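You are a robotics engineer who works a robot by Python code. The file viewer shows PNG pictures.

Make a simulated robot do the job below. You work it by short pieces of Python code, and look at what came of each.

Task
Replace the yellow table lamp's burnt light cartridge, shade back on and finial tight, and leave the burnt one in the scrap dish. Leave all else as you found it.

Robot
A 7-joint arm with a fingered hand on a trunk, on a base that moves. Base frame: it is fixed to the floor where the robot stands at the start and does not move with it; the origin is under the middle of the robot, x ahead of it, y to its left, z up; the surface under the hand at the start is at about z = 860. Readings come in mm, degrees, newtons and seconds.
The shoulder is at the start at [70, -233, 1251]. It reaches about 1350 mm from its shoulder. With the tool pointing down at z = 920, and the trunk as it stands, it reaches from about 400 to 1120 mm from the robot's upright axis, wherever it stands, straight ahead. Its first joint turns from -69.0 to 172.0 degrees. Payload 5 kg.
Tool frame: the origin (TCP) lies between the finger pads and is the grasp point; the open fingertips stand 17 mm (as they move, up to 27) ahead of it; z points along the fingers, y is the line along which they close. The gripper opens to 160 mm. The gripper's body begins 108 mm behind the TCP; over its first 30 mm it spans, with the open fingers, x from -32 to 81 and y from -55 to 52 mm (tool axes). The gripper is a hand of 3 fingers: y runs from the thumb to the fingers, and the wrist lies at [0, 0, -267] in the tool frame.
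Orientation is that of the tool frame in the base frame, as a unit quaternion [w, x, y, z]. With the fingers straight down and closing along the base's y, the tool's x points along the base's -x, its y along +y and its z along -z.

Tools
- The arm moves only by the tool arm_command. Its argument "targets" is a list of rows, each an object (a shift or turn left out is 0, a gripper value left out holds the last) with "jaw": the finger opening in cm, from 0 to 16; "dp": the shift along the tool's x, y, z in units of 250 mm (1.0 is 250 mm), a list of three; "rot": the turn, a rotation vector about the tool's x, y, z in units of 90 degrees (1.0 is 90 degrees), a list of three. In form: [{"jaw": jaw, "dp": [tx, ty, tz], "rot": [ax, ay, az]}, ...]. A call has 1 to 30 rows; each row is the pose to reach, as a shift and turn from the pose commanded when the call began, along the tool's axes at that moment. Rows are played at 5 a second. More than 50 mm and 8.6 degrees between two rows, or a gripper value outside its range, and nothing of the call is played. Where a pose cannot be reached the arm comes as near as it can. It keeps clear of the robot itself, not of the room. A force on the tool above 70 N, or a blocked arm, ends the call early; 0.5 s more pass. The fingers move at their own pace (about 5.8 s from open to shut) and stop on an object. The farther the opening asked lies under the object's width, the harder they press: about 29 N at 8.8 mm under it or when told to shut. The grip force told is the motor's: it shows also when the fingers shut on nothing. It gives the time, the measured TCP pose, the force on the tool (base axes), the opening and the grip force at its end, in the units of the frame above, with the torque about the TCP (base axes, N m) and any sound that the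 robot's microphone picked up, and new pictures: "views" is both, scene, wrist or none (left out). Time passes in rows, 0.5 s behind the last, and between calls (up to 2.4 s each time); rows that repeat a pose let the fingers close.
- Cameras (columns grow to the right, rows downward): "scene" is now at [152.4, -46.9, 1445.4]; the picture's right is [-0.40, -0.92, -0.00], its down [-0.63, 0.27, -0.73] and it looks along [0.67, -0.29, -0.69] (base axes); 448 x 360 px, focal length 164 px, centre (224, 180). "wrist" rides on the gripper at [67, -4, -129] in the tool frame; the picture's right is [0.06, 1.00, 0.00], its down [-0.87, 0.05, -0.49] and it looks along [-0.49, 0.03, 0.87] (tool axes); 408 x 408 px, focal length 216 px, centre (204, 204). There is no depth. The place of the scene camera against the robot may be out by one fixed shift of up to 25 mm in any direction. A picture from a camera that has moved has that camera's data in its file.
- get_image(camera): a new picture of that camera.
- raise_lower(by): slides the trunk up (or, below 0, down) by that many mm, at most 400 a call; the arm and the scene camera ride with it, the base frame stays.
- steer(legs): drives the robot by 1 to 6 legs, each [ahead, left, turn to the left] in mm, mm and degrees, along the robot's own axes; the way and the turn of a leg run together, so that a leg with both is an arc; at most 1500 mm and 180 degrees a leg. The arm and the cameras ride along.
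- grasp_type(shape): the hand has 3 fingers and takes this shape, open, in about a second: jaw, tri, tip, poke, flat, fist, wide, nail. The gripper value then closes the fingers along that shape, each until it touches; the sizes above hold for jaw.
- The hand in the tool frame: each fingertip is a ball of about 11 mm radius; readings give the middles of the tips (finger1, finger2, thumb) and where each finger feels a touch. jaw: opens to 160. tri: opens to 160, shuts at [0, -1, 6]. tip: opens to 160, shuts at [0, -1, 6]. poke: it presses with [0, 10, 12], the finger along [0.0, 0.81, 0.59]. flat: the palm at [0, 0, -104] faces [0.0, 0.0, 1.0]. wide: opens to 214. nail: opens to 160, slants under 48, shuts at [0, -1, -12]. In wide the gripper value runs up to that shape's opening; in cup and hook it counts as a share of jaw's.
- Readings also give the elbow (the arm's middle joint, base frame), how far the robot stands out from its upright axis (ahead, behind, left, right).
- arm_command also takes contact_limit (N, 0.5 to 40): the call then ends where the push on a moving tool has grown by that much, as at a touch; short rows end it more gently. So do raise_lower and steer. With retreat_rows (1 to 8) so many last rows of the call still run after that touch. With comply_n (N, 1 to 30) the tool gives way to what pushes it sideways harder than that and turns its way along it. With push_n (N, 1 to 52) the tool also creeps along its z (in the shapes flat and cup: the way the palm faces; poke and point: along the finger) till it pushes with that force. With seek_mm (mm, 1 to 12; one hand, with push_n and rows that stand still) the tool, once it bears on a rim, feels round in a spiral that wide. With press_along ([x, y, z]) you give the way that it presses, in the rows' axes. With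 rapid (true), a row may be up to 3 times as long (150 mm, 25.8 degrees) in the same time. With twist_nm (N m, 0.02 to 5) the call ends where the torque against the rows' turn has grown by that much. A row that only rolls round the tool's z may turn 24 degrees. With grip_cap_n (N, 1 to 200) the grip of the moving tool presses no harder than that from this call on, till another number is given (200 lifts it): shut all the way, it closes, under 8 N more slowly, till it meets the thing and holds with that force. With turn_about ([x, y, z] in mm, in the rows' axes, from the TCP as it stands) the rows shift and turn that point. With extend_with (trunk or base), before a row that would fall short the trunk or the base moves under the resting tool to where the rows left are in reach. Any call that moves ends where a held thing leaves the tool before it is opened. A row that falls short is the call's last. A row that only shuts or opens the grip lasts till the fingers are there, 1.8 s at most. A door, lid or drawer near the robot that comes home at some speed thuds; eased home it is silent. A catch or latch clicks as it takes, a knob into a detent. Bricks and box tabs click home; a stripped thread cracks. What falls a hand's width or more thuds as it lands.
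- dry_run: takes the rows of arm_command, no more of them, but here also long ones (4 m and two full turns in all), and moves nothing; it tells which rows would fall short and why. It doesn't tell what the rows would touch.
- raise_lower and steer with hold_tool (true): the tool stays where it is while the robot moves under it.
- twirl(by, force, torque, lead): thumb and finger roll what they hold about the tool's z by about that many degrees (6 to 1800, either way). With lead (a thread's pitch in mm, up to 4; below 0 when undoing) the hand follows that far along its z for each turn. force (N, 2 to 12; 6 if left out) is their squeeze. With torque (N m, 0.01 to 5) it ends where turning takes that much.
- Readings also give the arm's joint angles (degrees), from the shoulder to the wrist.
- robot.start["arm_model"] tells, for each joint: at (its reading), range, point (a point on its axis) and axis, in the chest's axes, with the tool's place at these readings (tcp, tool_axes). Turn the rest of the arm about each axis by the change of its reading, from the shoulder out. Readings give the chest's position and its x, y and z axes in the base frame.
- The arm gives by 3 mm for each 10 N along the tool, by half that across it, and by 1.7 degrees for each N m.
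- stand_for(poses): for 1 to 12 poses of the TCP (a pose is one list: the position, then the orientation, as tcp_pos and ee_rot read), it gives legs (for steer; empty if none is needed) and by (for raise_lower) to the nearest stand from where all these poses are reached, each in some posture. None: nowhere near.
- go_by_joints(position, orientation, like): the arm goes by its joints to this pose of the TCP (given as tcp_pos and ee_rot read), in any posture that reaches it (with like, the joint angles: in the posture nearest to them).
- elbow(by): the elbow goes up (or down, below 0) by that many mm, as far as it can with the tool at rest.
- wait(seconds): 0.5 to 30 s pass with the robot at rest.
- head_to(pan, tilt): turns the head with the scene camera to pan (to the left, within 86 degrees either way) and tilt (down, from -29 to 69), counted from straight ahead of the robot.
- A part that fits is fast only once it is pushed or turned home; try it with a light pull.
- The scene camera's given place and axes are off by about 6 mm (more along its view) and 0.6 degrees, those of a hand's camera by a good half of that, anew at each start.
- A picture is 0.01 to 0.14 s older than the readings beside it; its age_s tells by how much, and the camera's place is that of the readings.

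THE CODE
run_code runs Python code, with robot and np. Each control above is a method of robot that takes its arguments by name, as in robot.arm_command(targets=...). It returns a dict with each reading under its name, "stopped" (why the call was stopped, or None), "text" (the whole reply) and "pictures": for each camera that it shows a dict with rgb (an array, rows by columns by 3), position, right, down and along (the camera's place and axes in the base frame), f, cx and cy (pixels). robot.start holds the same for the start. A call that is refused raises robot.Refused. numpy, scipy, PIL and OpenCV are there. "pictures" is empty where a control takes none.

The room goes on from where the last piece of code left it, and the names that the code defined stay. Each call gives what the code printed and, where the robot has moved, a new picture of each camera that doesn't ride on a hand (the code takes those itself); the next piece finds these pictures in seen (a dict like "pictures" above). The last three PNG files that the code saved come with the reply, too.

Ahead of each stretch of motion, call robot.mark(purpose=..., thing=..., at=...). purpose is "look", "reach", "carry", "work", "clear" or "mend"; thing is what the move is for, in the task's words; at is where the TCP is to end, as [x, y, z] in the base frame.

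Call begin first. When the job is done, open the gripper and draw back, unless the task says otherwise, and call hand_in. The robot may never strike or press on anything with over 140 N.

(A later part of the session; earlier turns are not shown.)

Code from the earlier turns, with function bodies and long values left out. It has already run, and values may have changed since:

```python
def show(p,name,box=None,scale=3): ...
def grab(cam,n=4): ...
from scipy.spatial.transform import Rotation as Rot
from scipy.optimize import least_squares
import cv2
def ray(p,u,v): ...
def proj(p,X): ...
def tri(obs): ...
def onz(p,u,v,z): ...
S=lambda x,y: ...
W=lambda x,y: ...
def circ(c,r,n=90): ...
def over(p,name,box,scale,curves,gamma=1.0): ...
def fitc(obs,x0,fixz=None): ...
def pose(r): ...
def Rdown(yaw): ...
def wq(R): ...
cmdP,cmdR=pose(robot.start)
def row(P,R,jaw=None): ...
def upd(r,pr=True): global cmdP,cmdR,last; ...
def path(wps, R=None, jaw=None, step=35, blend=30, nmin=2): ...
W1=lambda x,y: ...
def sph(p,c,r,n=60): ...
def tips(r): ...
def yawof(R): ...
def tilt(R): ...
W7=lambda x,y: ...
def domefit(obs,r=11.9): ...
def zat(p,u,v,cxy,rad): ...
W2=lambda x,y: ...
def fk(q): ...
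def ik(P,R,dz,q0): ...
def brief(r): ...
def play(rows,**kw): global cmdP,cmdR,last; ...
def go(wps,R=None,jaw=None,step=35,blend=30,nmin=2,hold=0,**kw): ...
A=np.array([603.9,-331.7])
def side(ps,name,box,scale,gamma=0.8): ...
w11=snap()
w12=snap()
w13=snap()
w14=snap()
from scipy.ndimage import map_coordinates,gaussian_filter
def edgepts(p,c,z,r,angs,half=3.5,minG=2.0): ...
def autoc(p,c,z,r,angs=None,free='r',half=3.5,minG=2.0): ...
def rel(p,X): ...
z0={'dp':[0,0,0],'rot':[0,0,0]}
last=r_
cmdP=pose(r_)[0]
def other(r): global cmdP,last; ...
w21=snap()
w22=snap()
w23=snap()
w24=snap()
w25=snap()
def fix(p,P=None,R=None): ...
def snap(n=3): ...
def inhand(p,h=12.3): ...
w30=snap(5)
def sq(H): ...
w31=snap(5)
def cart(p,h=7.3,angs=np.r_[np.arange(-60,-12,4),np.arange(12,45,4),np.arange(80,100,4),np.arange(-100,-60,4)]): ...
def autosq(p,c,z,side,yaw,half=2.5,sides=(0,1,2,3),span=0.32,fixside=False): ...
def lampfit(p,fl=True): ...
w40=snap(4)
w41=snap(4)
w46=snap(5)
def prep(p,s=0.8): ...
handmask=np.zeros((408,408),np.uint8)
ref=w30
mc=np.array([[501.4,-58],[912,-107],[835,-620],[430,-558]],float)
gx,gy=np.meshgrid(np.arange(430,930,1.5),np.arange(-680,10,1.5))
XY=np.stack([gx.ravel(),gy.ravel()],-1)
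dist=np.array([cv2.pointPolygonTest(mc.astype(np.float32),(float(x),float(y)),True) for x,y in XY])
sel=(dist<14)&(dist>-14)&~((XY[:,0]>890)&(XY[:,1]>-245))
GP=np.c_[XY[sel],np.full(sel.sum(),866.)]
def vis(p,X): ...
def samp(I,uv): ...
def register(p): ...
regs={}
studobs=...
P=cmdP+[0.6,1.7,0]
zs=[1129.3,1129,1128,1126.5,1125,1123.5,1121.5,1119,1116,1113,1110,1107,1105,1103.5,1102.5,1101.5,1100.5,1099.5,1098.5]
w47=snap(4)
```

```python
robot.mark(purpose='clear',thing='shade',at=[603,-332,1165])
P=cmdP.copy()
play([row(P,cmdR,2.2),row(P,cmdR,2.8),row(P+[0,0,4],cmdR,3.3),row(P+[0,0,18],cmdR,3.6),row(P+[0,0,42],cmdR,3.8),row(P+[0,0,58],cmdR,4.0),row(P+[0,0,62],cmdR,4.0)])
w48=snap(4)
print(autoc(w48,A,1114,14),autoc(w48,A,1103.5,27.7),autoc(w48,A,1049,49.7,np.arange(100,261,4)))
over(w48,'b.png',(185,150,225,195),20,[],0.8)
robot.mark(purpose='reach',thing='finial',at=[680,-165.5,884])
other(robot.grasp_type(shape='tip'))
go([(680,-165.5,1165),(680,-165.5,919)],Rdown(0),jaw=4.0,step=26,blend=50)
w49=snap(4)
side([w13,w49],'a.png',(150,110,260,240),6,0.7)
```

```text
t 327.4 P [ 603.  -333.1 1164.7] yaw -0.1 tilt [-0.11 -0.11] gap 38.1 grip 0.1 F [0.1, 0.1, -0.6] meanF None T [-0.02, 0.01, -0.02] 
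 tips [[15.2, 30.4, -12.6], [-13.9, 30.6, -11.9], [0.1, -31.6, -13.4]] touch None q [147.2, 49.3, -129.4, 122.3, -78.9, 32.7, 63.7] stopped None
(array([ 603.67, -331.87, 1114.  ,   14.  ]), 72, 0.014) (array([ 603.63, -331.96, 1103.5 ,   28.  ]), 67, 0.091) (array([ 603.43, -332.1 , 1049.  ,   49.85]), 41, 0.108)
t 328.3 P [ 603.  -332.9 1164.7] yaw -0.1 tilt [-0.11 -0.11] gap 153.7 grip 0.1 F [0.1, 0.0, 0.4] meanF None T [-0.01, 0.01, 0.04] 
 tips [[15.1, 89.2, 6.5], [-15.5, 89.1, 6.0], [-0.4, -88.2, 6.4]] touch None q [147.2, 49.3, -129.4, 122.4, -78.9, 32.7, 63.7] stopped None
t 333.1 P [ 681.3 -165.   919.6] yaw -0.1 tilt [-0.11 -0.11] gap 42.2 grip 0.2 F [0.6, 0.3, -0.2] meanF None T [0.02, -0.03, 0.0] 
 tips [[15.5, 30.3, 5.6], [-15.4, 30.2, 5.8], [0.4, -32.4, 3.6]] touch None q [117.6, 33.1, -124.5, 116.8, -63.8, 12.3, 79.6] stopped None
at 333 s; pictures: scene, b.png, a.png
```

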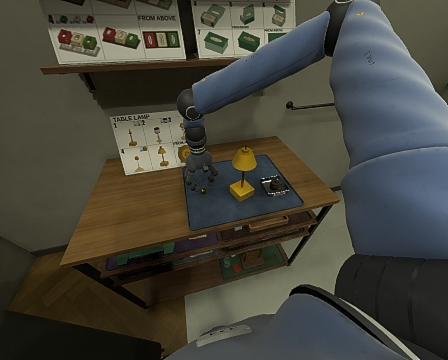

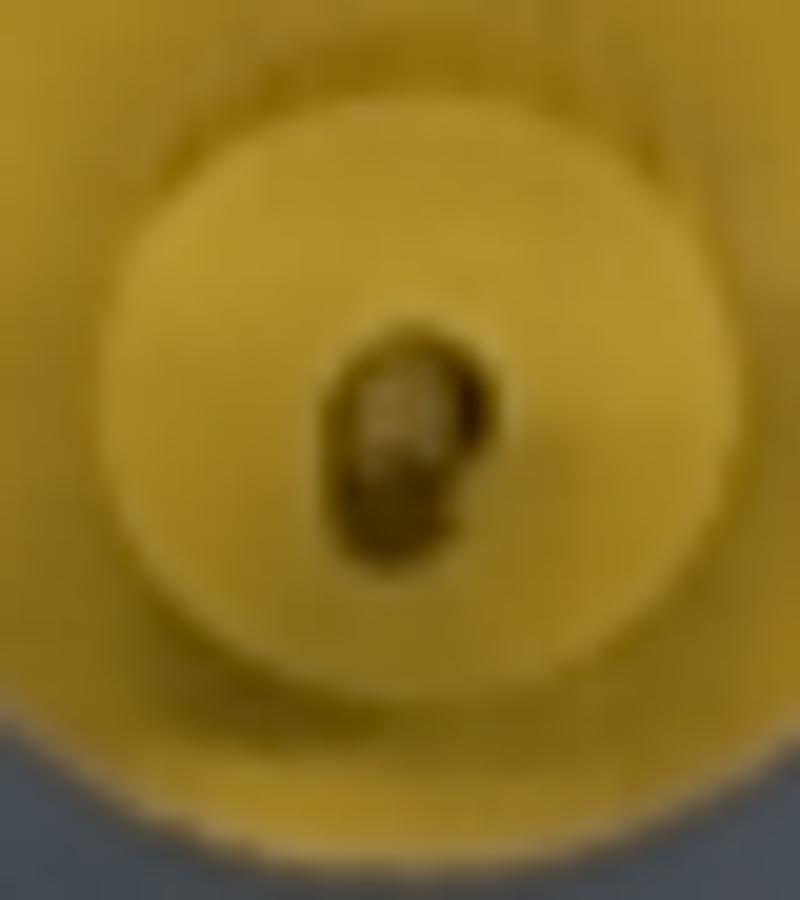

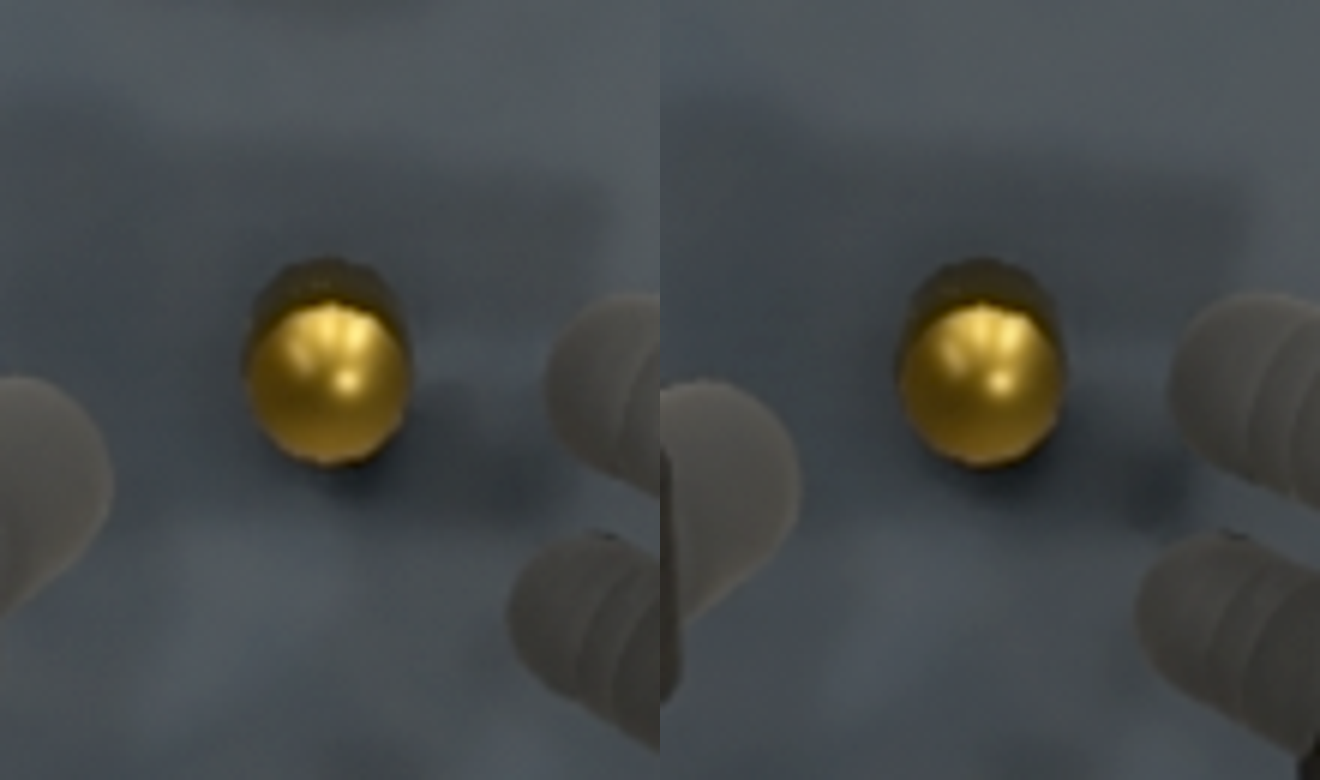

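```python
G=cmdP+[-0.3,-1.2,-35.0]
rows=path([G],Rdown(0),jaw=3.0,step=10)
rows+=[row(G,Rdown(0),2.5),row(G,Rdown(0),0),row(G,Rdown(0),0),row(G,Rdown(0),0),row(G,Rdown(0),0)]
play(rows,grip_cap_n=10)
w50=snap(4)
robot.mark(purpose='carry',thing='finial',at=[603.5,-331.5,1138])
P=cmdP.copy()
play([row(P+[0,0,d],cmdR) for d in (3,10,20,26)])
w51=snap(4)
side([w12,w50,w51],'a.png',(180,160,232,220),10,0.6)
```

```text
t 337.1 P [ 679.  -164.2  883.6] yaw -0.1 tilt [-0.11 -0.11] gap 15.0 grip 8.8 F [0.7, 0.2, 0.0] meanF [0.05, 0.28, 0.04] T [0.01, 0.01, 0.0] 
 tips [[15.1, 14.5, 6.6], [-14.5, 13.0, 6.4], [-0.1, -23.1, 4.8]] touch [[9.1, 7.5, 5.0], [-9.5, 7.2, 5.9], [0.1, -13.0, 5.8]] q [115.1, 32.7, -125.7, 116.5, -62.1, 9.4, 79.6] stopped None
t 338.4 P [ 680.4 -163.3  910.5] yaw -0.1 tilt [-0.11 -0.11] gap 14.5 grip 10.0 F [0.9, 0.0, -0.8] meanF None T [-0.04, 0.01, 0.0] 
 tips [[15.4, 13.2, 6.3], [-14.5, 13.0, 6.4], [-0.1, -23.1, 4.8]] touch [[8.4, 6.7, 4.4], [-10.1, 6.1, 5.0], [0.1, -13.1, 4.3]] q [116.8, 33.1, -124.5, 116.8, -63.6, 11.4, 79.7] stopped None
at 338 s; pictures: scene, a.png
```

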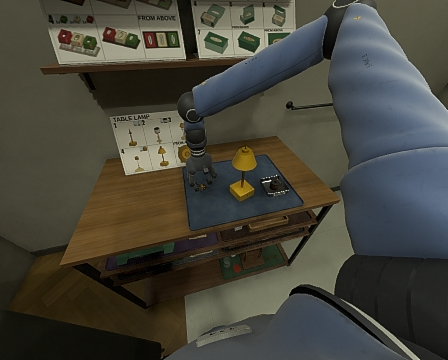

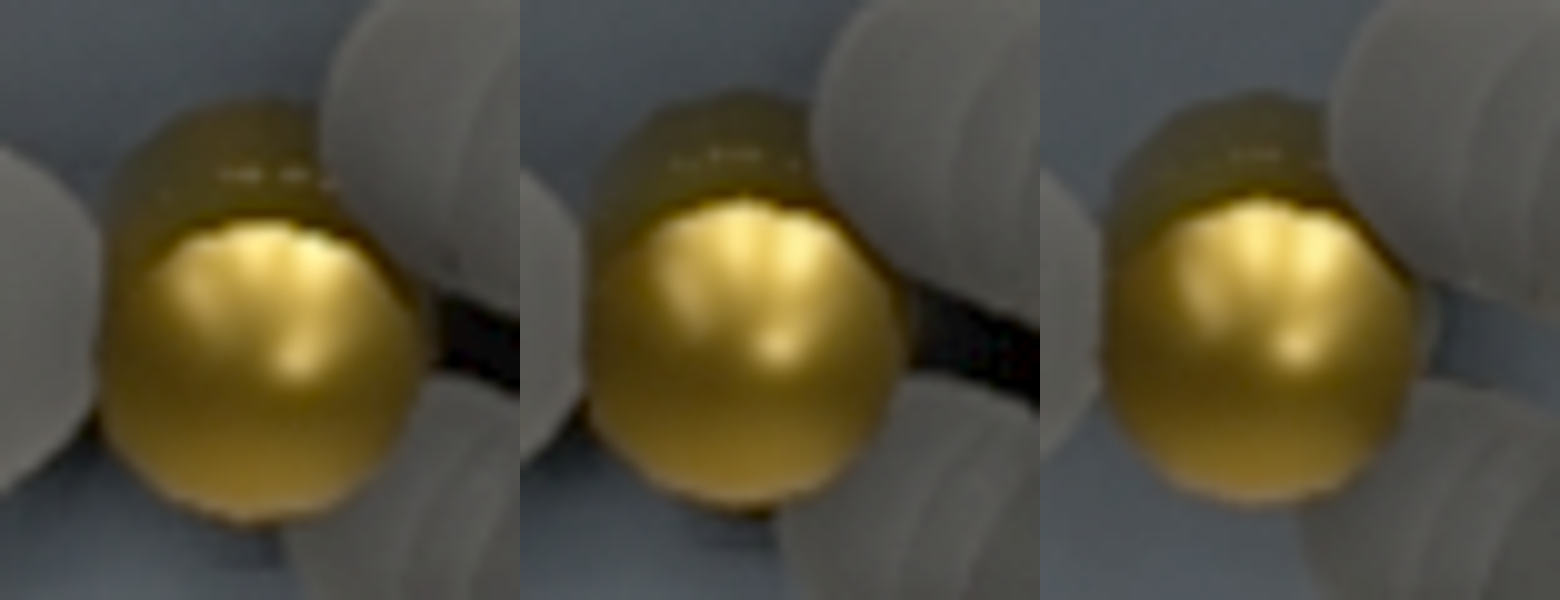

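```python
def fin(p,h):
    q=fix(p,[0,0,0],Rdown(0))
    b=autoc(q,[0,-1],h,11.8,np.arange(160,245,4),free='none',half=3,minG=1)
    t=autoc(q,[0,-1],h+19,11.8,np.arange(-75,95,5),free='none',half=3,minG=1)
    return b,t
print(fin(w51,-18.3));print(fin(w50,-18.3));print(fin(w49,-53.3));print(fin(w11,-16.5))
over(fix(w51,[0,0,0],Rdown(0)),'b.png',(180,160,232,220),16,[circ(x[0][:3],11.8,40) for x in fin(w51,-18.3)],0.6)
rows=path([(cmdP[0],cmdP[1],1185),(603.7,-333.3,1185)],Rdown(190),step=30,blend=50)
print(len(rows),robot.dry_run(targets=rows)['text'])
play(rows)
w52=snap(5)
over(w52,'a.png',(165,110,245,220),10,[],0.6)
```

```text
((array([ -0.2 ,  -1.83, -18.3 ,  11.8 ]), 22, 0.087), (array([-1.07, -2.17,  0.7 , 11.8 ]), 34, 0.229))
((array([ -0.41,  -1.65, -18.3 ,  11.8 ]), 22, 0.076), (array([-1.06, -2.22,  0.7 , 11.8 ]), 34, 0.243))
((array([ -1.91,  -0.84, -53.3 ,  11.8 ]), 22, 0.089), (array([ -2.41,  -1.21, -34.3 ,  11.8 ]), 34, 0.245))
((array([ -0.43,   0.79, -16.5 ,  11.8 ]), 22, 0.08), (array([-0.97,  1.09,  2.5 , 11.8 ]), 34, 0.26))
30 would fall short: row 18, 19, 20, 21, 22, 23, 24, 25, 26, 27, 28, 29, 30 (row 18: joint 5, 7 at its end (1 is at the shoulder); short by 15.0 mm and 6.0 degrees; another posture of the arm reaches the last pose; with extend_with the robot looks for a place from which the rows are in reach)
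fingertips at the last pose, as now bent (base frame): [[621.0, -345.0, 1178.0], [591.0, -350.0, 1178.0], [600.0, -312.0, 1179.0]]
t 343.0 P [ 676.9 -176.4 1169.3] yaw -100.6 tilt [-0.34 -0.13] gap 14.6 grip 10.1 F [-0.2, 0.9, -0.6] meanF None T [0.0, 0.0, 0.0] 
 tips [[15.4, 13.2, 6.3], [-14.5, 13.0, 6.4], [-0.1, -23.1, 4.8]] touch [[8.9, 7.2, 5.1], [-10.0, 6.6, 5.5], [-0.3, -12.5, 5.2]] q [129.5, 36.5, -109.2, 112.3, -83.8, 30.8, 172.7] stopped None
  >> out of reach, approached as far as the arm can: row 18 (row 18: joint 5, 7 at its end (1 is at the shoulder); short by 16.0 mm and 7.0 degrees)
at 343 s; pictures: scene, b.png, a.png
```

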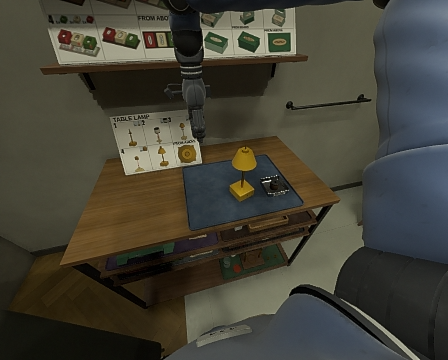

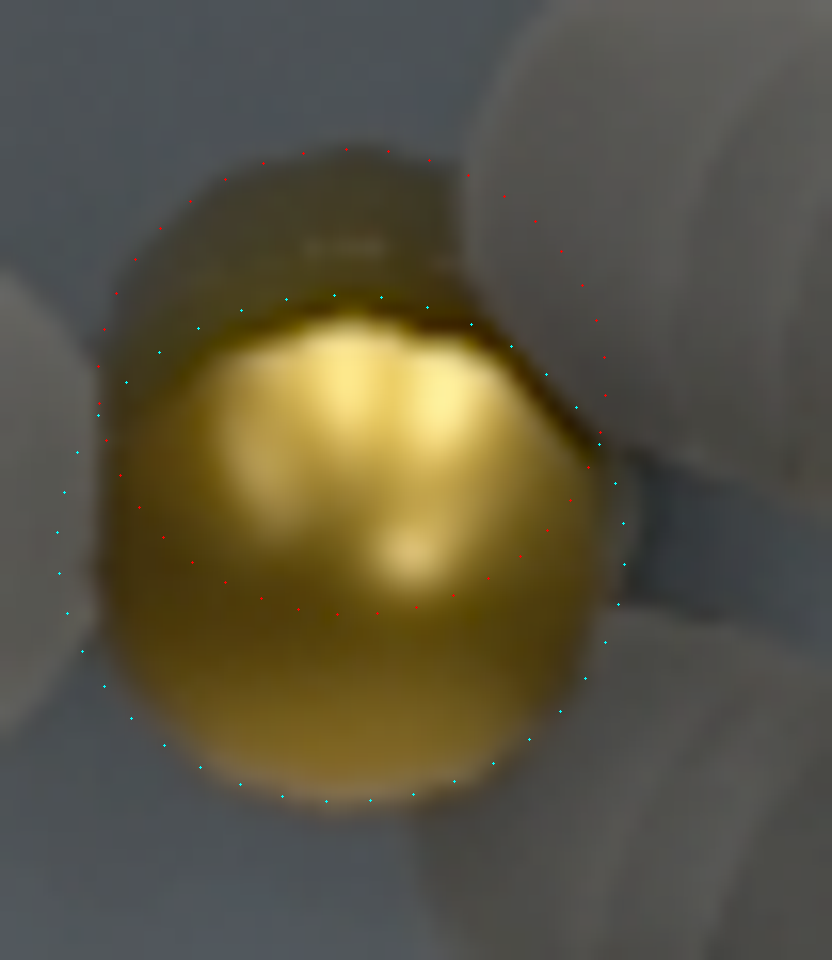

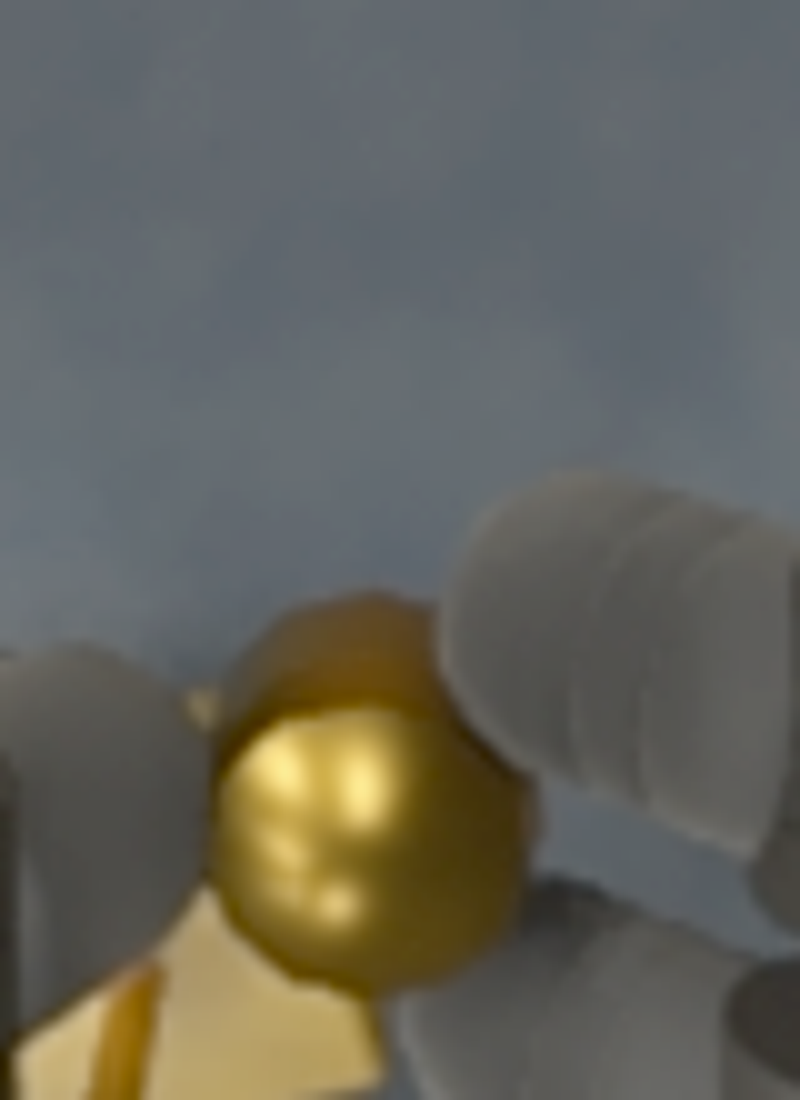

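```python
def yrow(P,dyaw,jaw=None,Rfix=None):
    # row with a turn of dyaw about the upright, not wrapped
    R=Rot.from_euler('z',dyaw,degrees=True)*(cmdR if Rfix is None else Rfix)
    d=row(P,R,jaw);v=np.array(d['rot'])*90;m=np.linalg.norm(v)
    if abs(dyaw)>90 and v[2]*(-dyaw)<0: v=v/m*(m-360)
    d['rot']=list(map(float,v/90));return d
y0=yawof(cmdR);T=np.array([602.6,-333.2,1183]);n=30
w_=np.ones(n);w_[[0,-1]]=0.5;f=np.cumsum(w_)/w_.sum()
rows=[yrow(cmdP+(T-cmdP)*(3*x*x-2*x**3),(140-y0)*x,Rfix=Rdown(y0)) for x in f]
print(robot.dry_run(targets=rows)['text']);print(T+Rdown(140).apply(np.array(last['fingertips'])))
```

```text
every row is in reach
fingertips at the last pose, as now bent (base frame): [[604.0, -352.0, 1177.0], [581.0, -332.0, 1177.0], [616.0, -315.0, 1178.0]]
[[ 605.91 -353.21 1176.7 ]
 [ 583.14 -333.84 1176.6 ]
 [ 617.37 -315.44 1178.2 ]]
at 343 s; pictures: scene
```

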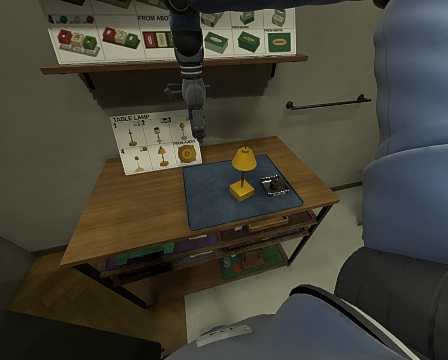

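```python
robot.mark(purpose='mend',thing='finial',at=[602.6,-333.2,1183])
play(rows)
w52=snap(5)
over(w52,'a.png',(165,110,245,220),10,[],0.6)
def shadefit(p,pr=True):
    P,R=pose(p['r']);y=yawof(R)
    b=autoc(p,A,1049,49.8,y+np.arange(105,256,4),free='none',half=5)
    t=autoc(p,b[0][:2],1103.5,27.9,y+np.arange(105,256,4),free='none',half=3,minG=1)
    if pr: print('shade bot',b[0][:2]-P[:2],b[2],'top',t[0][:2]-P[:2],t[2])
    return b[0][:2]-P[:2],t[0][:2]-P[:2]
shadefit(w48);print('stud48',onz(w48,185+390/20,150+510/20,1124)-pose(w48['r'])[0])
shadefit(w52);print(fin(w52,-18.3))
```

```text
t 350.0 P [ 601.4 -332.9 1183.3] yaw 139.8 tilt [0.04 0.11] gap 14.5 grip 10.1 F [-0.1, 1.0, -0.7] meanF None T [0.02, 0.01, 0.03] 
 tips [[15.4, 13.2, 6.3], [-14.5, 13.0, 6.4], [-0.1, -23.1, 4.8]] touch [[9.3, 6.5, 5.1], [-9.6, 5.9, 5.8], [0.5, -13.0, 5.6]] q [153.7, 46.2, -136.9, 122.1, -73.5, 35.8, -76.0] stopped None
shade bot [0.35 1.03] 0.104 top [0.49 1.18] 0.094
stud48 [  1.52   0.1  -40.7 ]
shade bot [2.   3.15] 0.099 top [2.05 3.2 ] 0.077
((array([ -0.2 ,  -1.83, -18.3 ,  11.8 ]), 22, 0.082), (array([-1.63, -2.27,  0.7 , 11.8 ]), 34, 0.317))
at 350 s; pictures: scene, a.png
```

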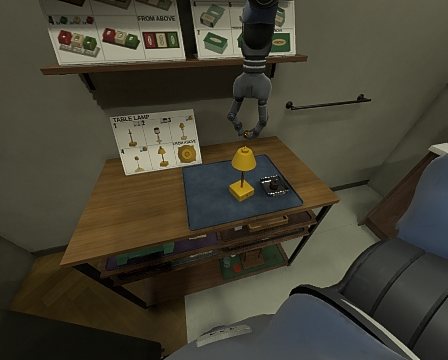

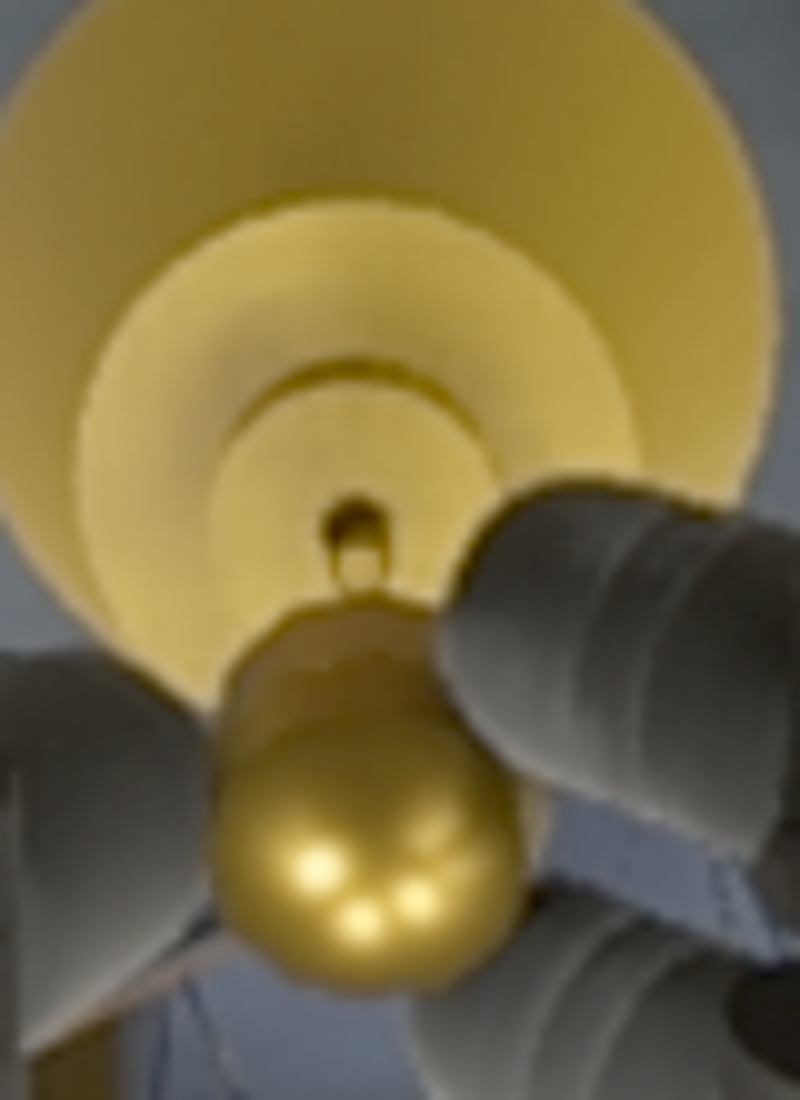

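```python
for z in (1123,1124,1125,1126):
    print(z,(onz(w52,165+35.9,110+56.8,z)-pose(w52['r'])[0])[:2]-shadefit(w52,0)[1],(onz(w48,185+390/20,150+510/20,z)-pose(w48['r'])[0])[:2]-shadefit(w48,0)[1])
SO=((onz(w52,165+35.9,110+56.8,1125)-pose(w52['r'])[0])[:2]-shadefit(w52,0)[1]+(onz(w48,185+390/20,150+510/20,1125)-pose(w48['r'])[0])[:2]-shadefit(w48,0)[1])/2
FH=np.array([-0.3,-1.8,0])
Rz=lambda a:Rot.from_euler('z',a,degrees=True)
robot.mark(purpose='carry',thing='finial',at=[603.5,-331.5,1138])
G=cmdP[:2]+shadefit(w52,0)[1]+SO-Rz(205).apply(FH)[:2]
rows=path([(G[0],G[1],1147)],Rdown(205))
t_=robot.dry_run(targets=rows)['text'];print(t_)
if t_.startswith('every'):
    play(rows)
    w53=snap(5);b_,t_=shadefit(w53);print(SO,'corr',t_+SO-Rz(205).apply(FH)[:2],fin(w53,-18.3))
    over(w53,'a.png',(165,110,245,220),10,[],0.6)
```

```text
1123 [-0.89  0.04] [ 1.43 -1.05]
1124 [-0.61 -0.19] [ 1.03 -1.08]
1125 [-0.34 -0.41] [ 0.63 -1.1 ]
1126 [-0.06 -0.64] [ 0.24 -1.13]
every row is in reach
fingertips at the last pose, as now bent (base frame): [[623.0, -337.0, 1141.0], [595.0, -349.0, 1141.0], [594.0, -310.0, 1142.0]]
t 352.7 P [ 602.2 -331.9 1146.5] yaw -155.3 tilt [0.2  0.16] gap 14.4 grip 9.9 F [0.3, -0.1, -0.7] meanF None T [-0.02, 0.01, 0.05] 
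 tips [[15.4, 13.2, 6.3], [-14.5, 13.0, 6.4], [-0.1, -23.1, 4.8]] touch [[9.1, 6.4, 4.4], [-9.7, 5.8, 5.5], [0.2, -13.5, 4.4]] q [149.3, 48.3, -134.6, 123.7, -73.7, 31.6, -139.5] stopped None
shade bot [-0.46  2.31] 0.105 top [-0.12  2.24] 0.075
[ 0.15 -0.76] corr [ 0.52 -0.28] ((array([ -0.63,  -1.14, -18.3 ,  11.8 ]), 22, 0.134), (array([-1.62, -2.42,  0.7 , 11.8 ]), 34, 0.408))
at 353 s; pictures: scene, a.png
```

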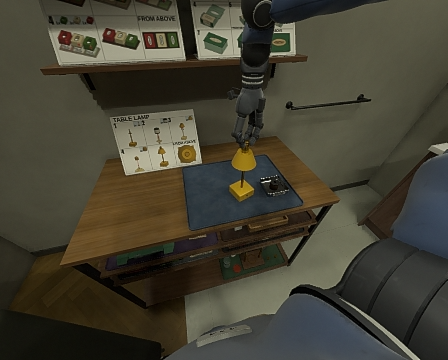

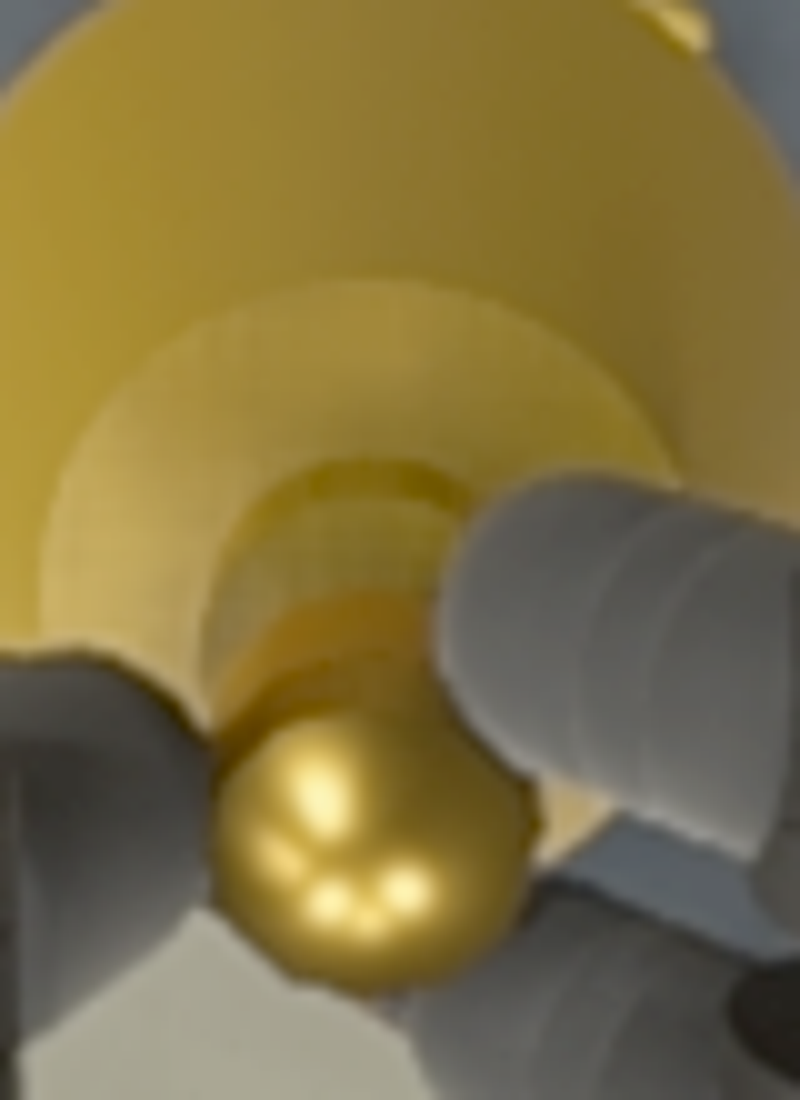

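```python
P=cmdP+[0.5,-0.3,0]
play([row(P-[0,0,d],cmdR) for d in np.arange(0.5,13,1.0)],contact_limit=2.5)
w54=snap(5);b_,t_=shadefit(w54);print('corr',t_+SO-Rz(205).apply(FH)[:2],fin(w54,-18.3))
side([w53,w54],'a.png',(165,120,245,220),9,0.6)
```

```text
t 355.5 P [ 603.4 -331.  1137.2] yaw -155.4 tilt [0.2  0.16] gap 14.4 grip 9.4 F [-0.9, -1.6, 0.5] meanF None T [-0.03, -0.01, 0.02] 
 tips [[15.4, 13.2, 6.3], [-14.5, 13.0, 6.4], [0.0, -22.4, 3.8]] touch [[9.1, 7.1, 5.7], [-9.8, 6.4, 5.9], [-0.7, -13.2, 4.4]] q [148.4, 48.4, -134.6, 123.9, -73.3, 30.7, -139.2] stopped stopped in row 12: the force on the tool changed by as much as was asked; the commanded pose now lies on the row's line, as far along as the tool got
  >> stopped in row 12: the force on the tool changed by as much as was asked; the commanded pose now lies on the row's line, as far along as the tool got
shade bot [0.57 2.23] 0.724 top [-0.97  2.29] 0.067
corr [-0.34 -0.23] ((array([ -0.32,  -1.74, -18.3 ,  11.8 ]), 22, 0.116), (array([-1.15, -2.27,  0.7 , 11.8 ]), 34, 0.242))
at 356 s; pictures: scene, a.png
```

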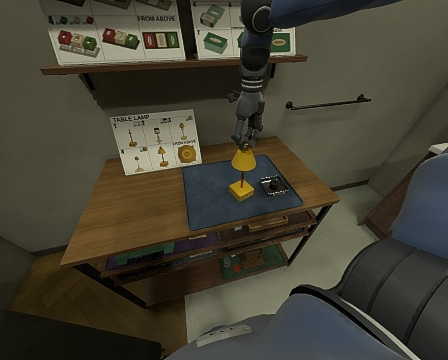

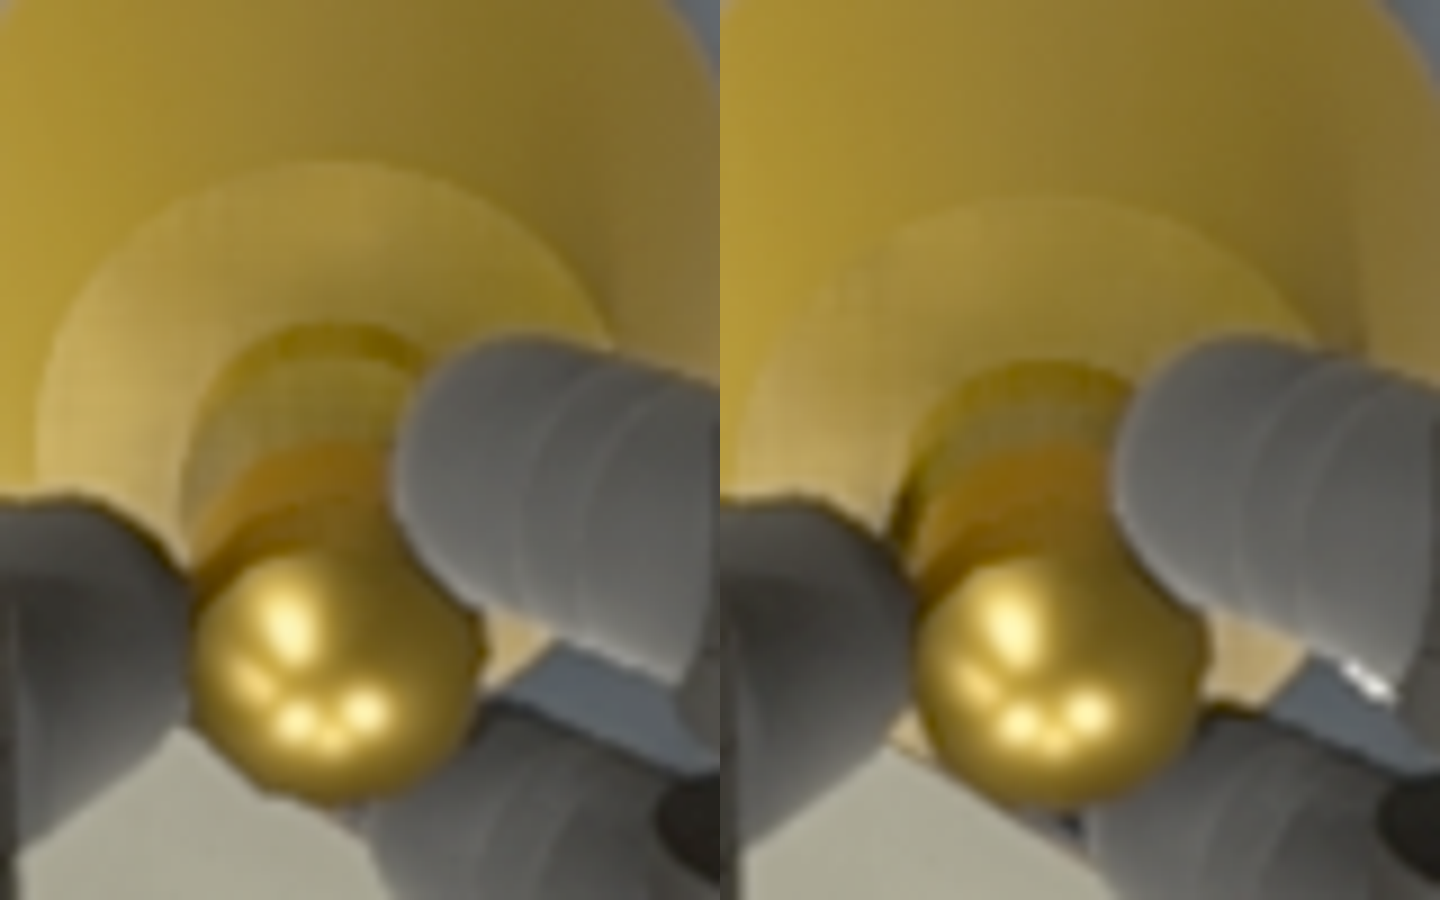

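```python
robot.mark(purpose='work',thing='finial',at=[603.5,-331.5,1131])
def roll(deg,step=14,jaw=None):
    n=int(np.ceil(abs(deg)/step))+1;w_=np.ones(n);w_[[0,-1]]=0.5;f=np.cumsum(w_)/w_.sum()
    return [dict({'dp':[0,0,0],'rot':[0,0,float(deg*x/90)]},**({} if jaw is None else {'jaw':jaw})) for x in f]
try:
    play(roll(290,12),push_n=2.5,twist_nm=0.09,turn_about=[0.3,-1.8,0])
except robot.Refused as e:
    print('refused',e)
w55=snap(5);shadefit(w55);print(fin(w55,-18.3))
side([w54,w55],'a.png',(145,80,265,230),6,0.6)
```

```text
t 361.1 P [ 605.6 -329.4 1136.4] yaw -85.5 tilt [0.07 0.25] gap 15.3 grip 9.9 F [-2.0, -1.4, 1.5] meanF None T [-0.06, 0.03, 0.01] 
 tips [[15.4, 13.2, 6.3], [-14.5, 13.0, 6.4], [0.7, -22.8, 3.7]] touch [[8.7, 6.0, 5.1], [-10.0, 5.6, 4.7], [0.3, -13.6, 4.4]] q [136.8, 53.3, -118.2, 123.0, -84.9, 27.8, 149.7] stopped None
shade bot [-2.88  0.59] 0.084 top [-2.37  0.56] 0.11
((array([  0.02,  -2.48, -18.3 ,  11.8 ]), 22, 0.071), (array([-1.15, -1.51,  0.7 , 11.8 ]), 34, 0.27))
at 361 s; pictures: scene, a.png
```

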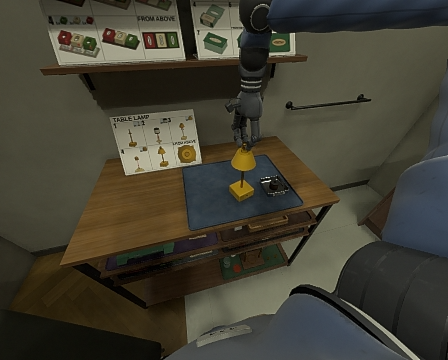

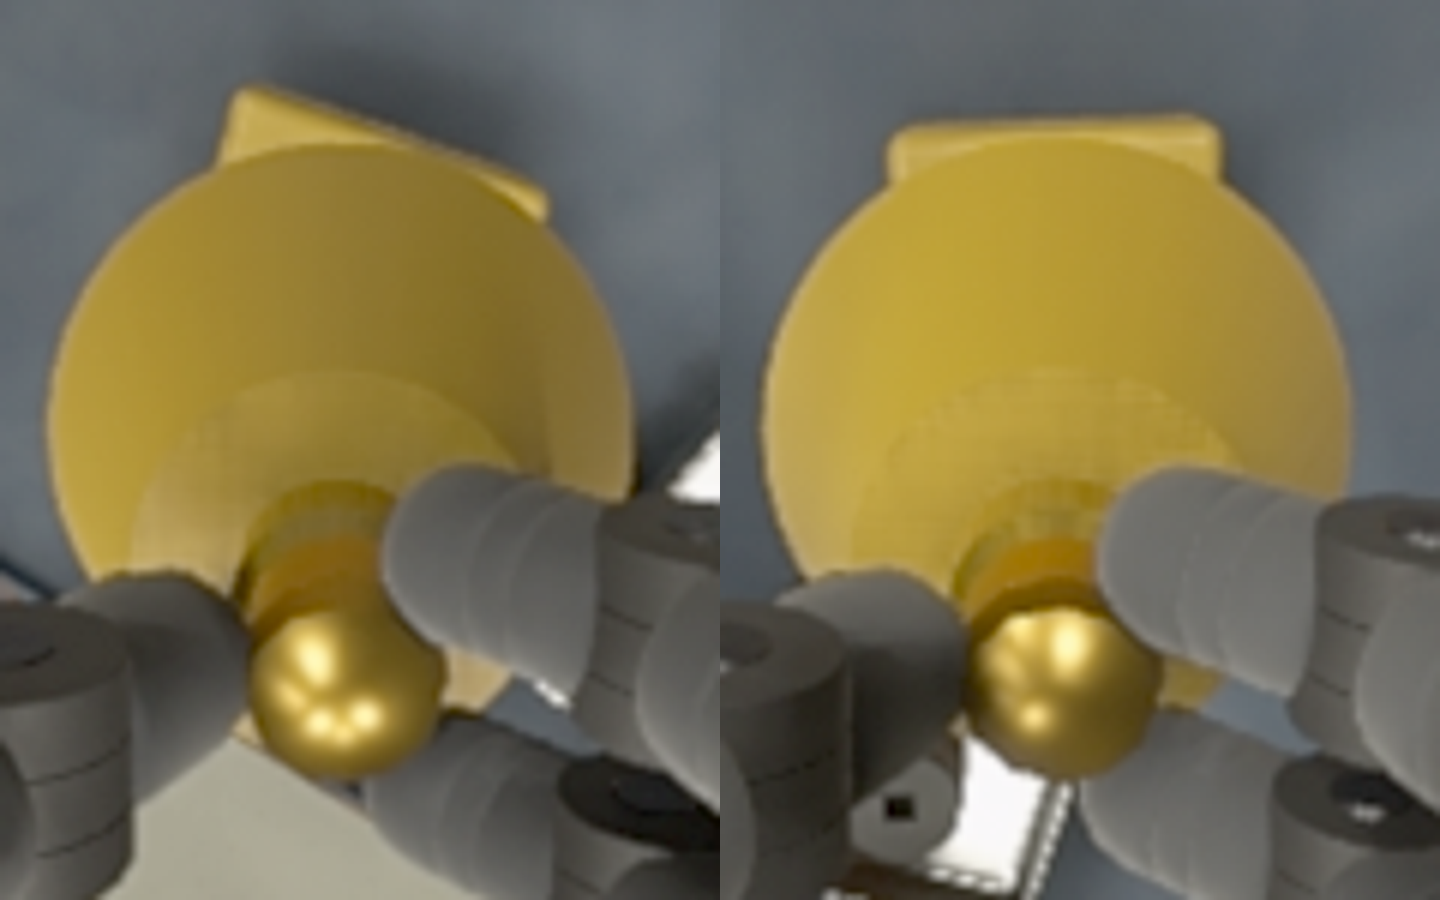

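```python
P=cmdP+[-1.8,-2.0,0];yy=yawof(cmdR)
play([row(cmdP+[-1,-1.3,0],Rdown(yy),2.2),row(P,Rdown(yy),2.8),row(P,Rdown(yy),3.2)])
play(roll(-285,22))
w56=snap(5);b_,t_=shadefit(w56);print(fin(w56,-18.3))
side([w54,w56],'a.png',(145,80,265,230),6,0.6)
```

```text
t 362.6 P [ 603.9 -332.7 1134.2] yaw -85.4 tilt [0.07 0.25] gap 33.0 grip 0.1 F [-0.3, -0.2, 0.2] meanF None T [0.03, -0.03, -0.03] 
 tips [[14.6, 27.7, 6.0], [-15.1, 26.5, 6.2], [0.0, -28.1, 4.8]] touch None q [141.1, 52.1, -124.1, 123.5, -81.1, 28.8, 149.9] stopped None
t 365.8 P [ 604.5 -332.5 1134.2] yaw -160.3 tilt [-0.04  0.23] gap 32.4 grip 0.1 F [-0.1, -0.9, 0.0] meanF None T [0.02, 0.0, -0.01] 
 tips [[14.6, 27.7, 6.0], [-14.3, 27.1, 5.7], [0.0, -28.1, 4.8]] touch None q [149.6, 47.6, -136.9, 123.9, -71.4, 31.2, -134.1] stopped None
shade bot [-1.92  3.12] 0.099 top [-1.39  3.15] 0.069
((array([  0.51,  -2.28, -18.3 ,  11.8 ]), 22, 0.073), (array([ 0.32, -1.86,  0.7 , 11.8 ]), 34, 0.156))
at 366 s; pictures: scene, a.png
```

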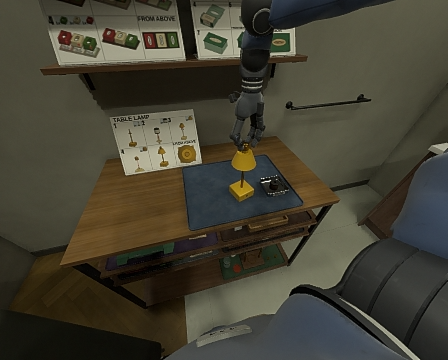

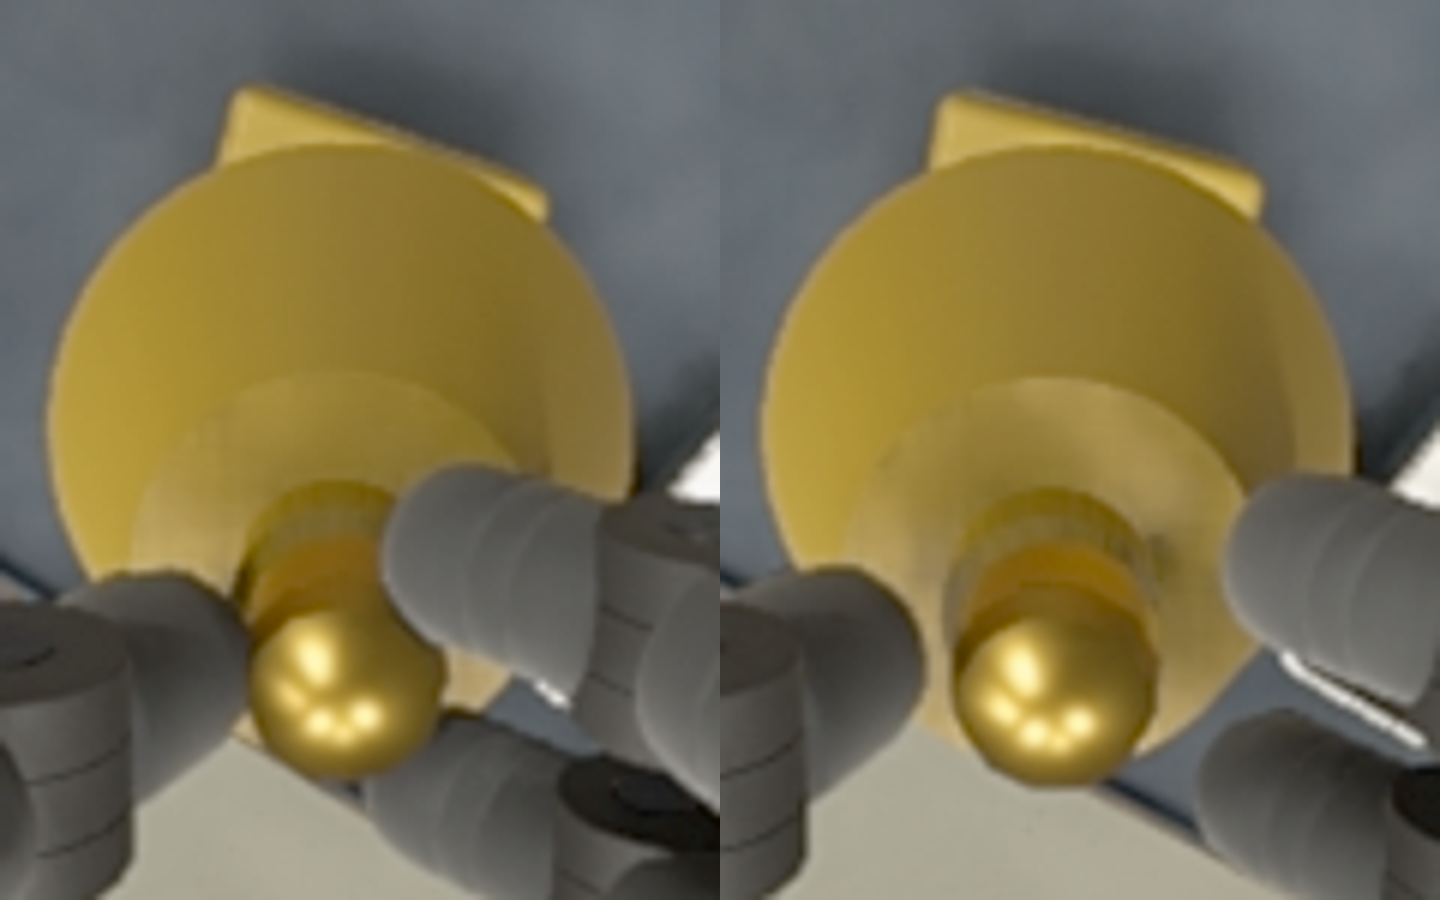

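```python
BIAS=np.array([-0.3,1.2,0])
def short(r):
    P,R=pose(r);print('  P',P,'yaw %.0f'%yawof(R),'F',r['wrist_force'],'T',r['wrist_torque'],'gap',r['finger_gap'],r['grasp_force'],r['stopped'],[l for l in r['text'].split('\n') if 'sound' in l or 'heard' in l or 'reach' in l])
brief_full=brief;brief=short
def regrip(p,cap=10):
    t=shadefit(p,0)[1];y=yawof(cmdR);corr=t+SO+Rz(y).apply(BIAS)[:2];print('corr',corr)
    assert np.linalg.norm(corr)<4
    P=cmdP+np.r_[corr,0]
    return play([row(P,Rdown(y),2.6),row(P,Rdown(y),0),row(P,Rdown(y),0),row(P,Rdown(y),0)],grip_cap_n=cap)
def rewind(deg):
    return play([dict(z0,jaw=3.0)]*2+roll(-deg,22))
pics=[w56]
for i in range(2):
    regrip(pics[-1])
    r_=play(roll(255,14),push_n=2.5,twist_nm=0.09)
    if r_['stopped']: break
    rewind(255);pics.append(snap(3));print(fin(pics[-1],-17))
side(pics[-3:],'a.png',(170,135,240,220),7,0.6)
```

```text
corr [-0.55  1.37]
  P [ 603.8 -331.3 1134.4] yaw -160 F [0.3, -1.9, 0.1] T [0.02, -0.01, 0.03] gap 13.3 10.3 None []
  P [ 603.3 -330.  1133.3] yaw -56 F [2.1, -0.6, 1.3] T [0.01, -0.04, 0.03] gap 12.8 9.8 None []
  P [ 602.3 -330.2 1132.6] yaw -160 F [0.0, -0.2, 0.9] T [-0.04, 0.0, -0.01] gap 30.6 0.0 None []
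((array([  0.16,  -0.05, -17.  ,  11.8 ]), 22, 0.09), (array([-0.38, -0.55,  2.  , 11.8 ]), 34, 0.365))
corr [ 0.51 -1.05]
  P [ 604.8 -332.4 1131.9] yaw -160 F [0.1, -1.1, -0.3] T [0.01, 0.0, 0.02] gap 16.1 7.1 None []
  P [ 604.7 -330.5 1129.7] yaw -56 F [1.9, 1.9, 2.9] T [0.04, -0.03, -0.02] gap 15.4 10.0 None []
  P [ 603.7 -332.1 1129.8] yaw -160 F [-0.1, 0.3, -0.4] T [-0.02, -0.02, 0.03] gap 30.1 0.0 None []
((array([  0.02,  -2.02, -17.  ,  11.8 ]), 22, 0.334), (array([ 0.01, -0.57,  2.  , 11.8 ]), 34, 0.226))
at 389 s; pictures: scene, a.png
```

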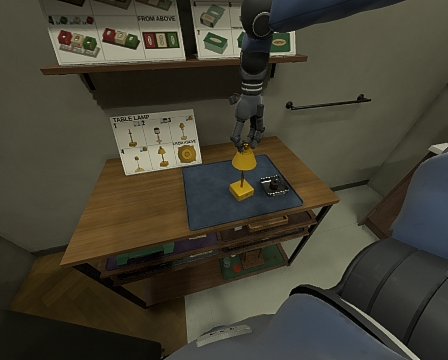

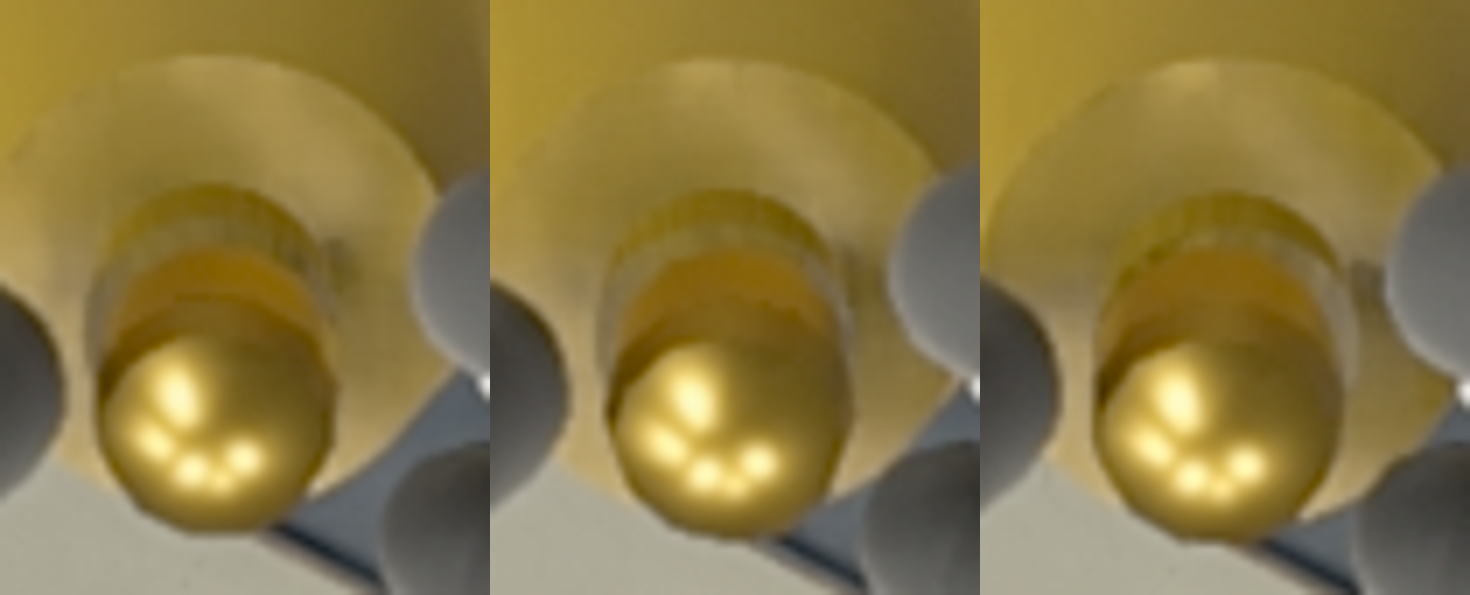

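```python
def regrip(p,cap=10,z=1131):
    y=yawof(cmdR);t=shadefit(p,0)[1]+SO
    tl=Rz(-y).apply(np.r_[t,0]);tl[1]=fin(p,-17)[1][0][1]
    corr=Rz(y).apply(tl+BIAS*0.6)[:2]*0.7;print('corr',corr)
    assert np.linalg.norm(corr)<3
    P=np.r_[cmdP[:2]+corr,z]
    return play([row(P,Rdown(y),2.6),row(P,Rdown(y),0),row(P,Rdown(y),0),row(P,Rdown(y),0)],grip_cap_n=cap)
def baseyaw(p):
    y=yawof(pose(p['r'])[1]);k=int(round((y+180-10.4)/90))%4
    return autosq(p,A,903,85,10.4,sides=(k,),span=.35,half=4,fixside=True)
for i in range(3):
    regrip(pics[-1])
    r_=play(roll(255,12),push_n=2.5,twist_nm=0.09)
    if r_['stopped']: pics.append(snap(3));break
    rewind(255);pics.append(snap(3));by=baseyaw(pics[-1]);print('base',by)
    if abs(by[0][3]-10.4)>4 or by[1]>0.4: break
side(pics[-3:],'a.png',(150,80,260,220),4.5,0.6)
```

```text
corr [0.53 0.08]
  P [ 603.4 -332.7 1129.7] yaw -160 F [-0.5, -1.0, 0.4] T [-0.05, 0.01, -0.03] gap 16.4 6.6 None []
  P [ 603.7 -333.5 1129. ] yaw -55 F [0.7, -2.2, 2.3] T [-0.04, 0.03, 0.04] gap 14.9 10.2 None []
  P [ 602.6 -332.3 1127.7] yaw -160 F [-0.3, 0.1, -0.4] T [-0.02, 0.02, 0.01] gap 30.4 0.1 None []
base (array([ 592.48, -268.12,   85.  ,   10.44]), 1.361)
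at 400 s; pictures: scene, a.png
```

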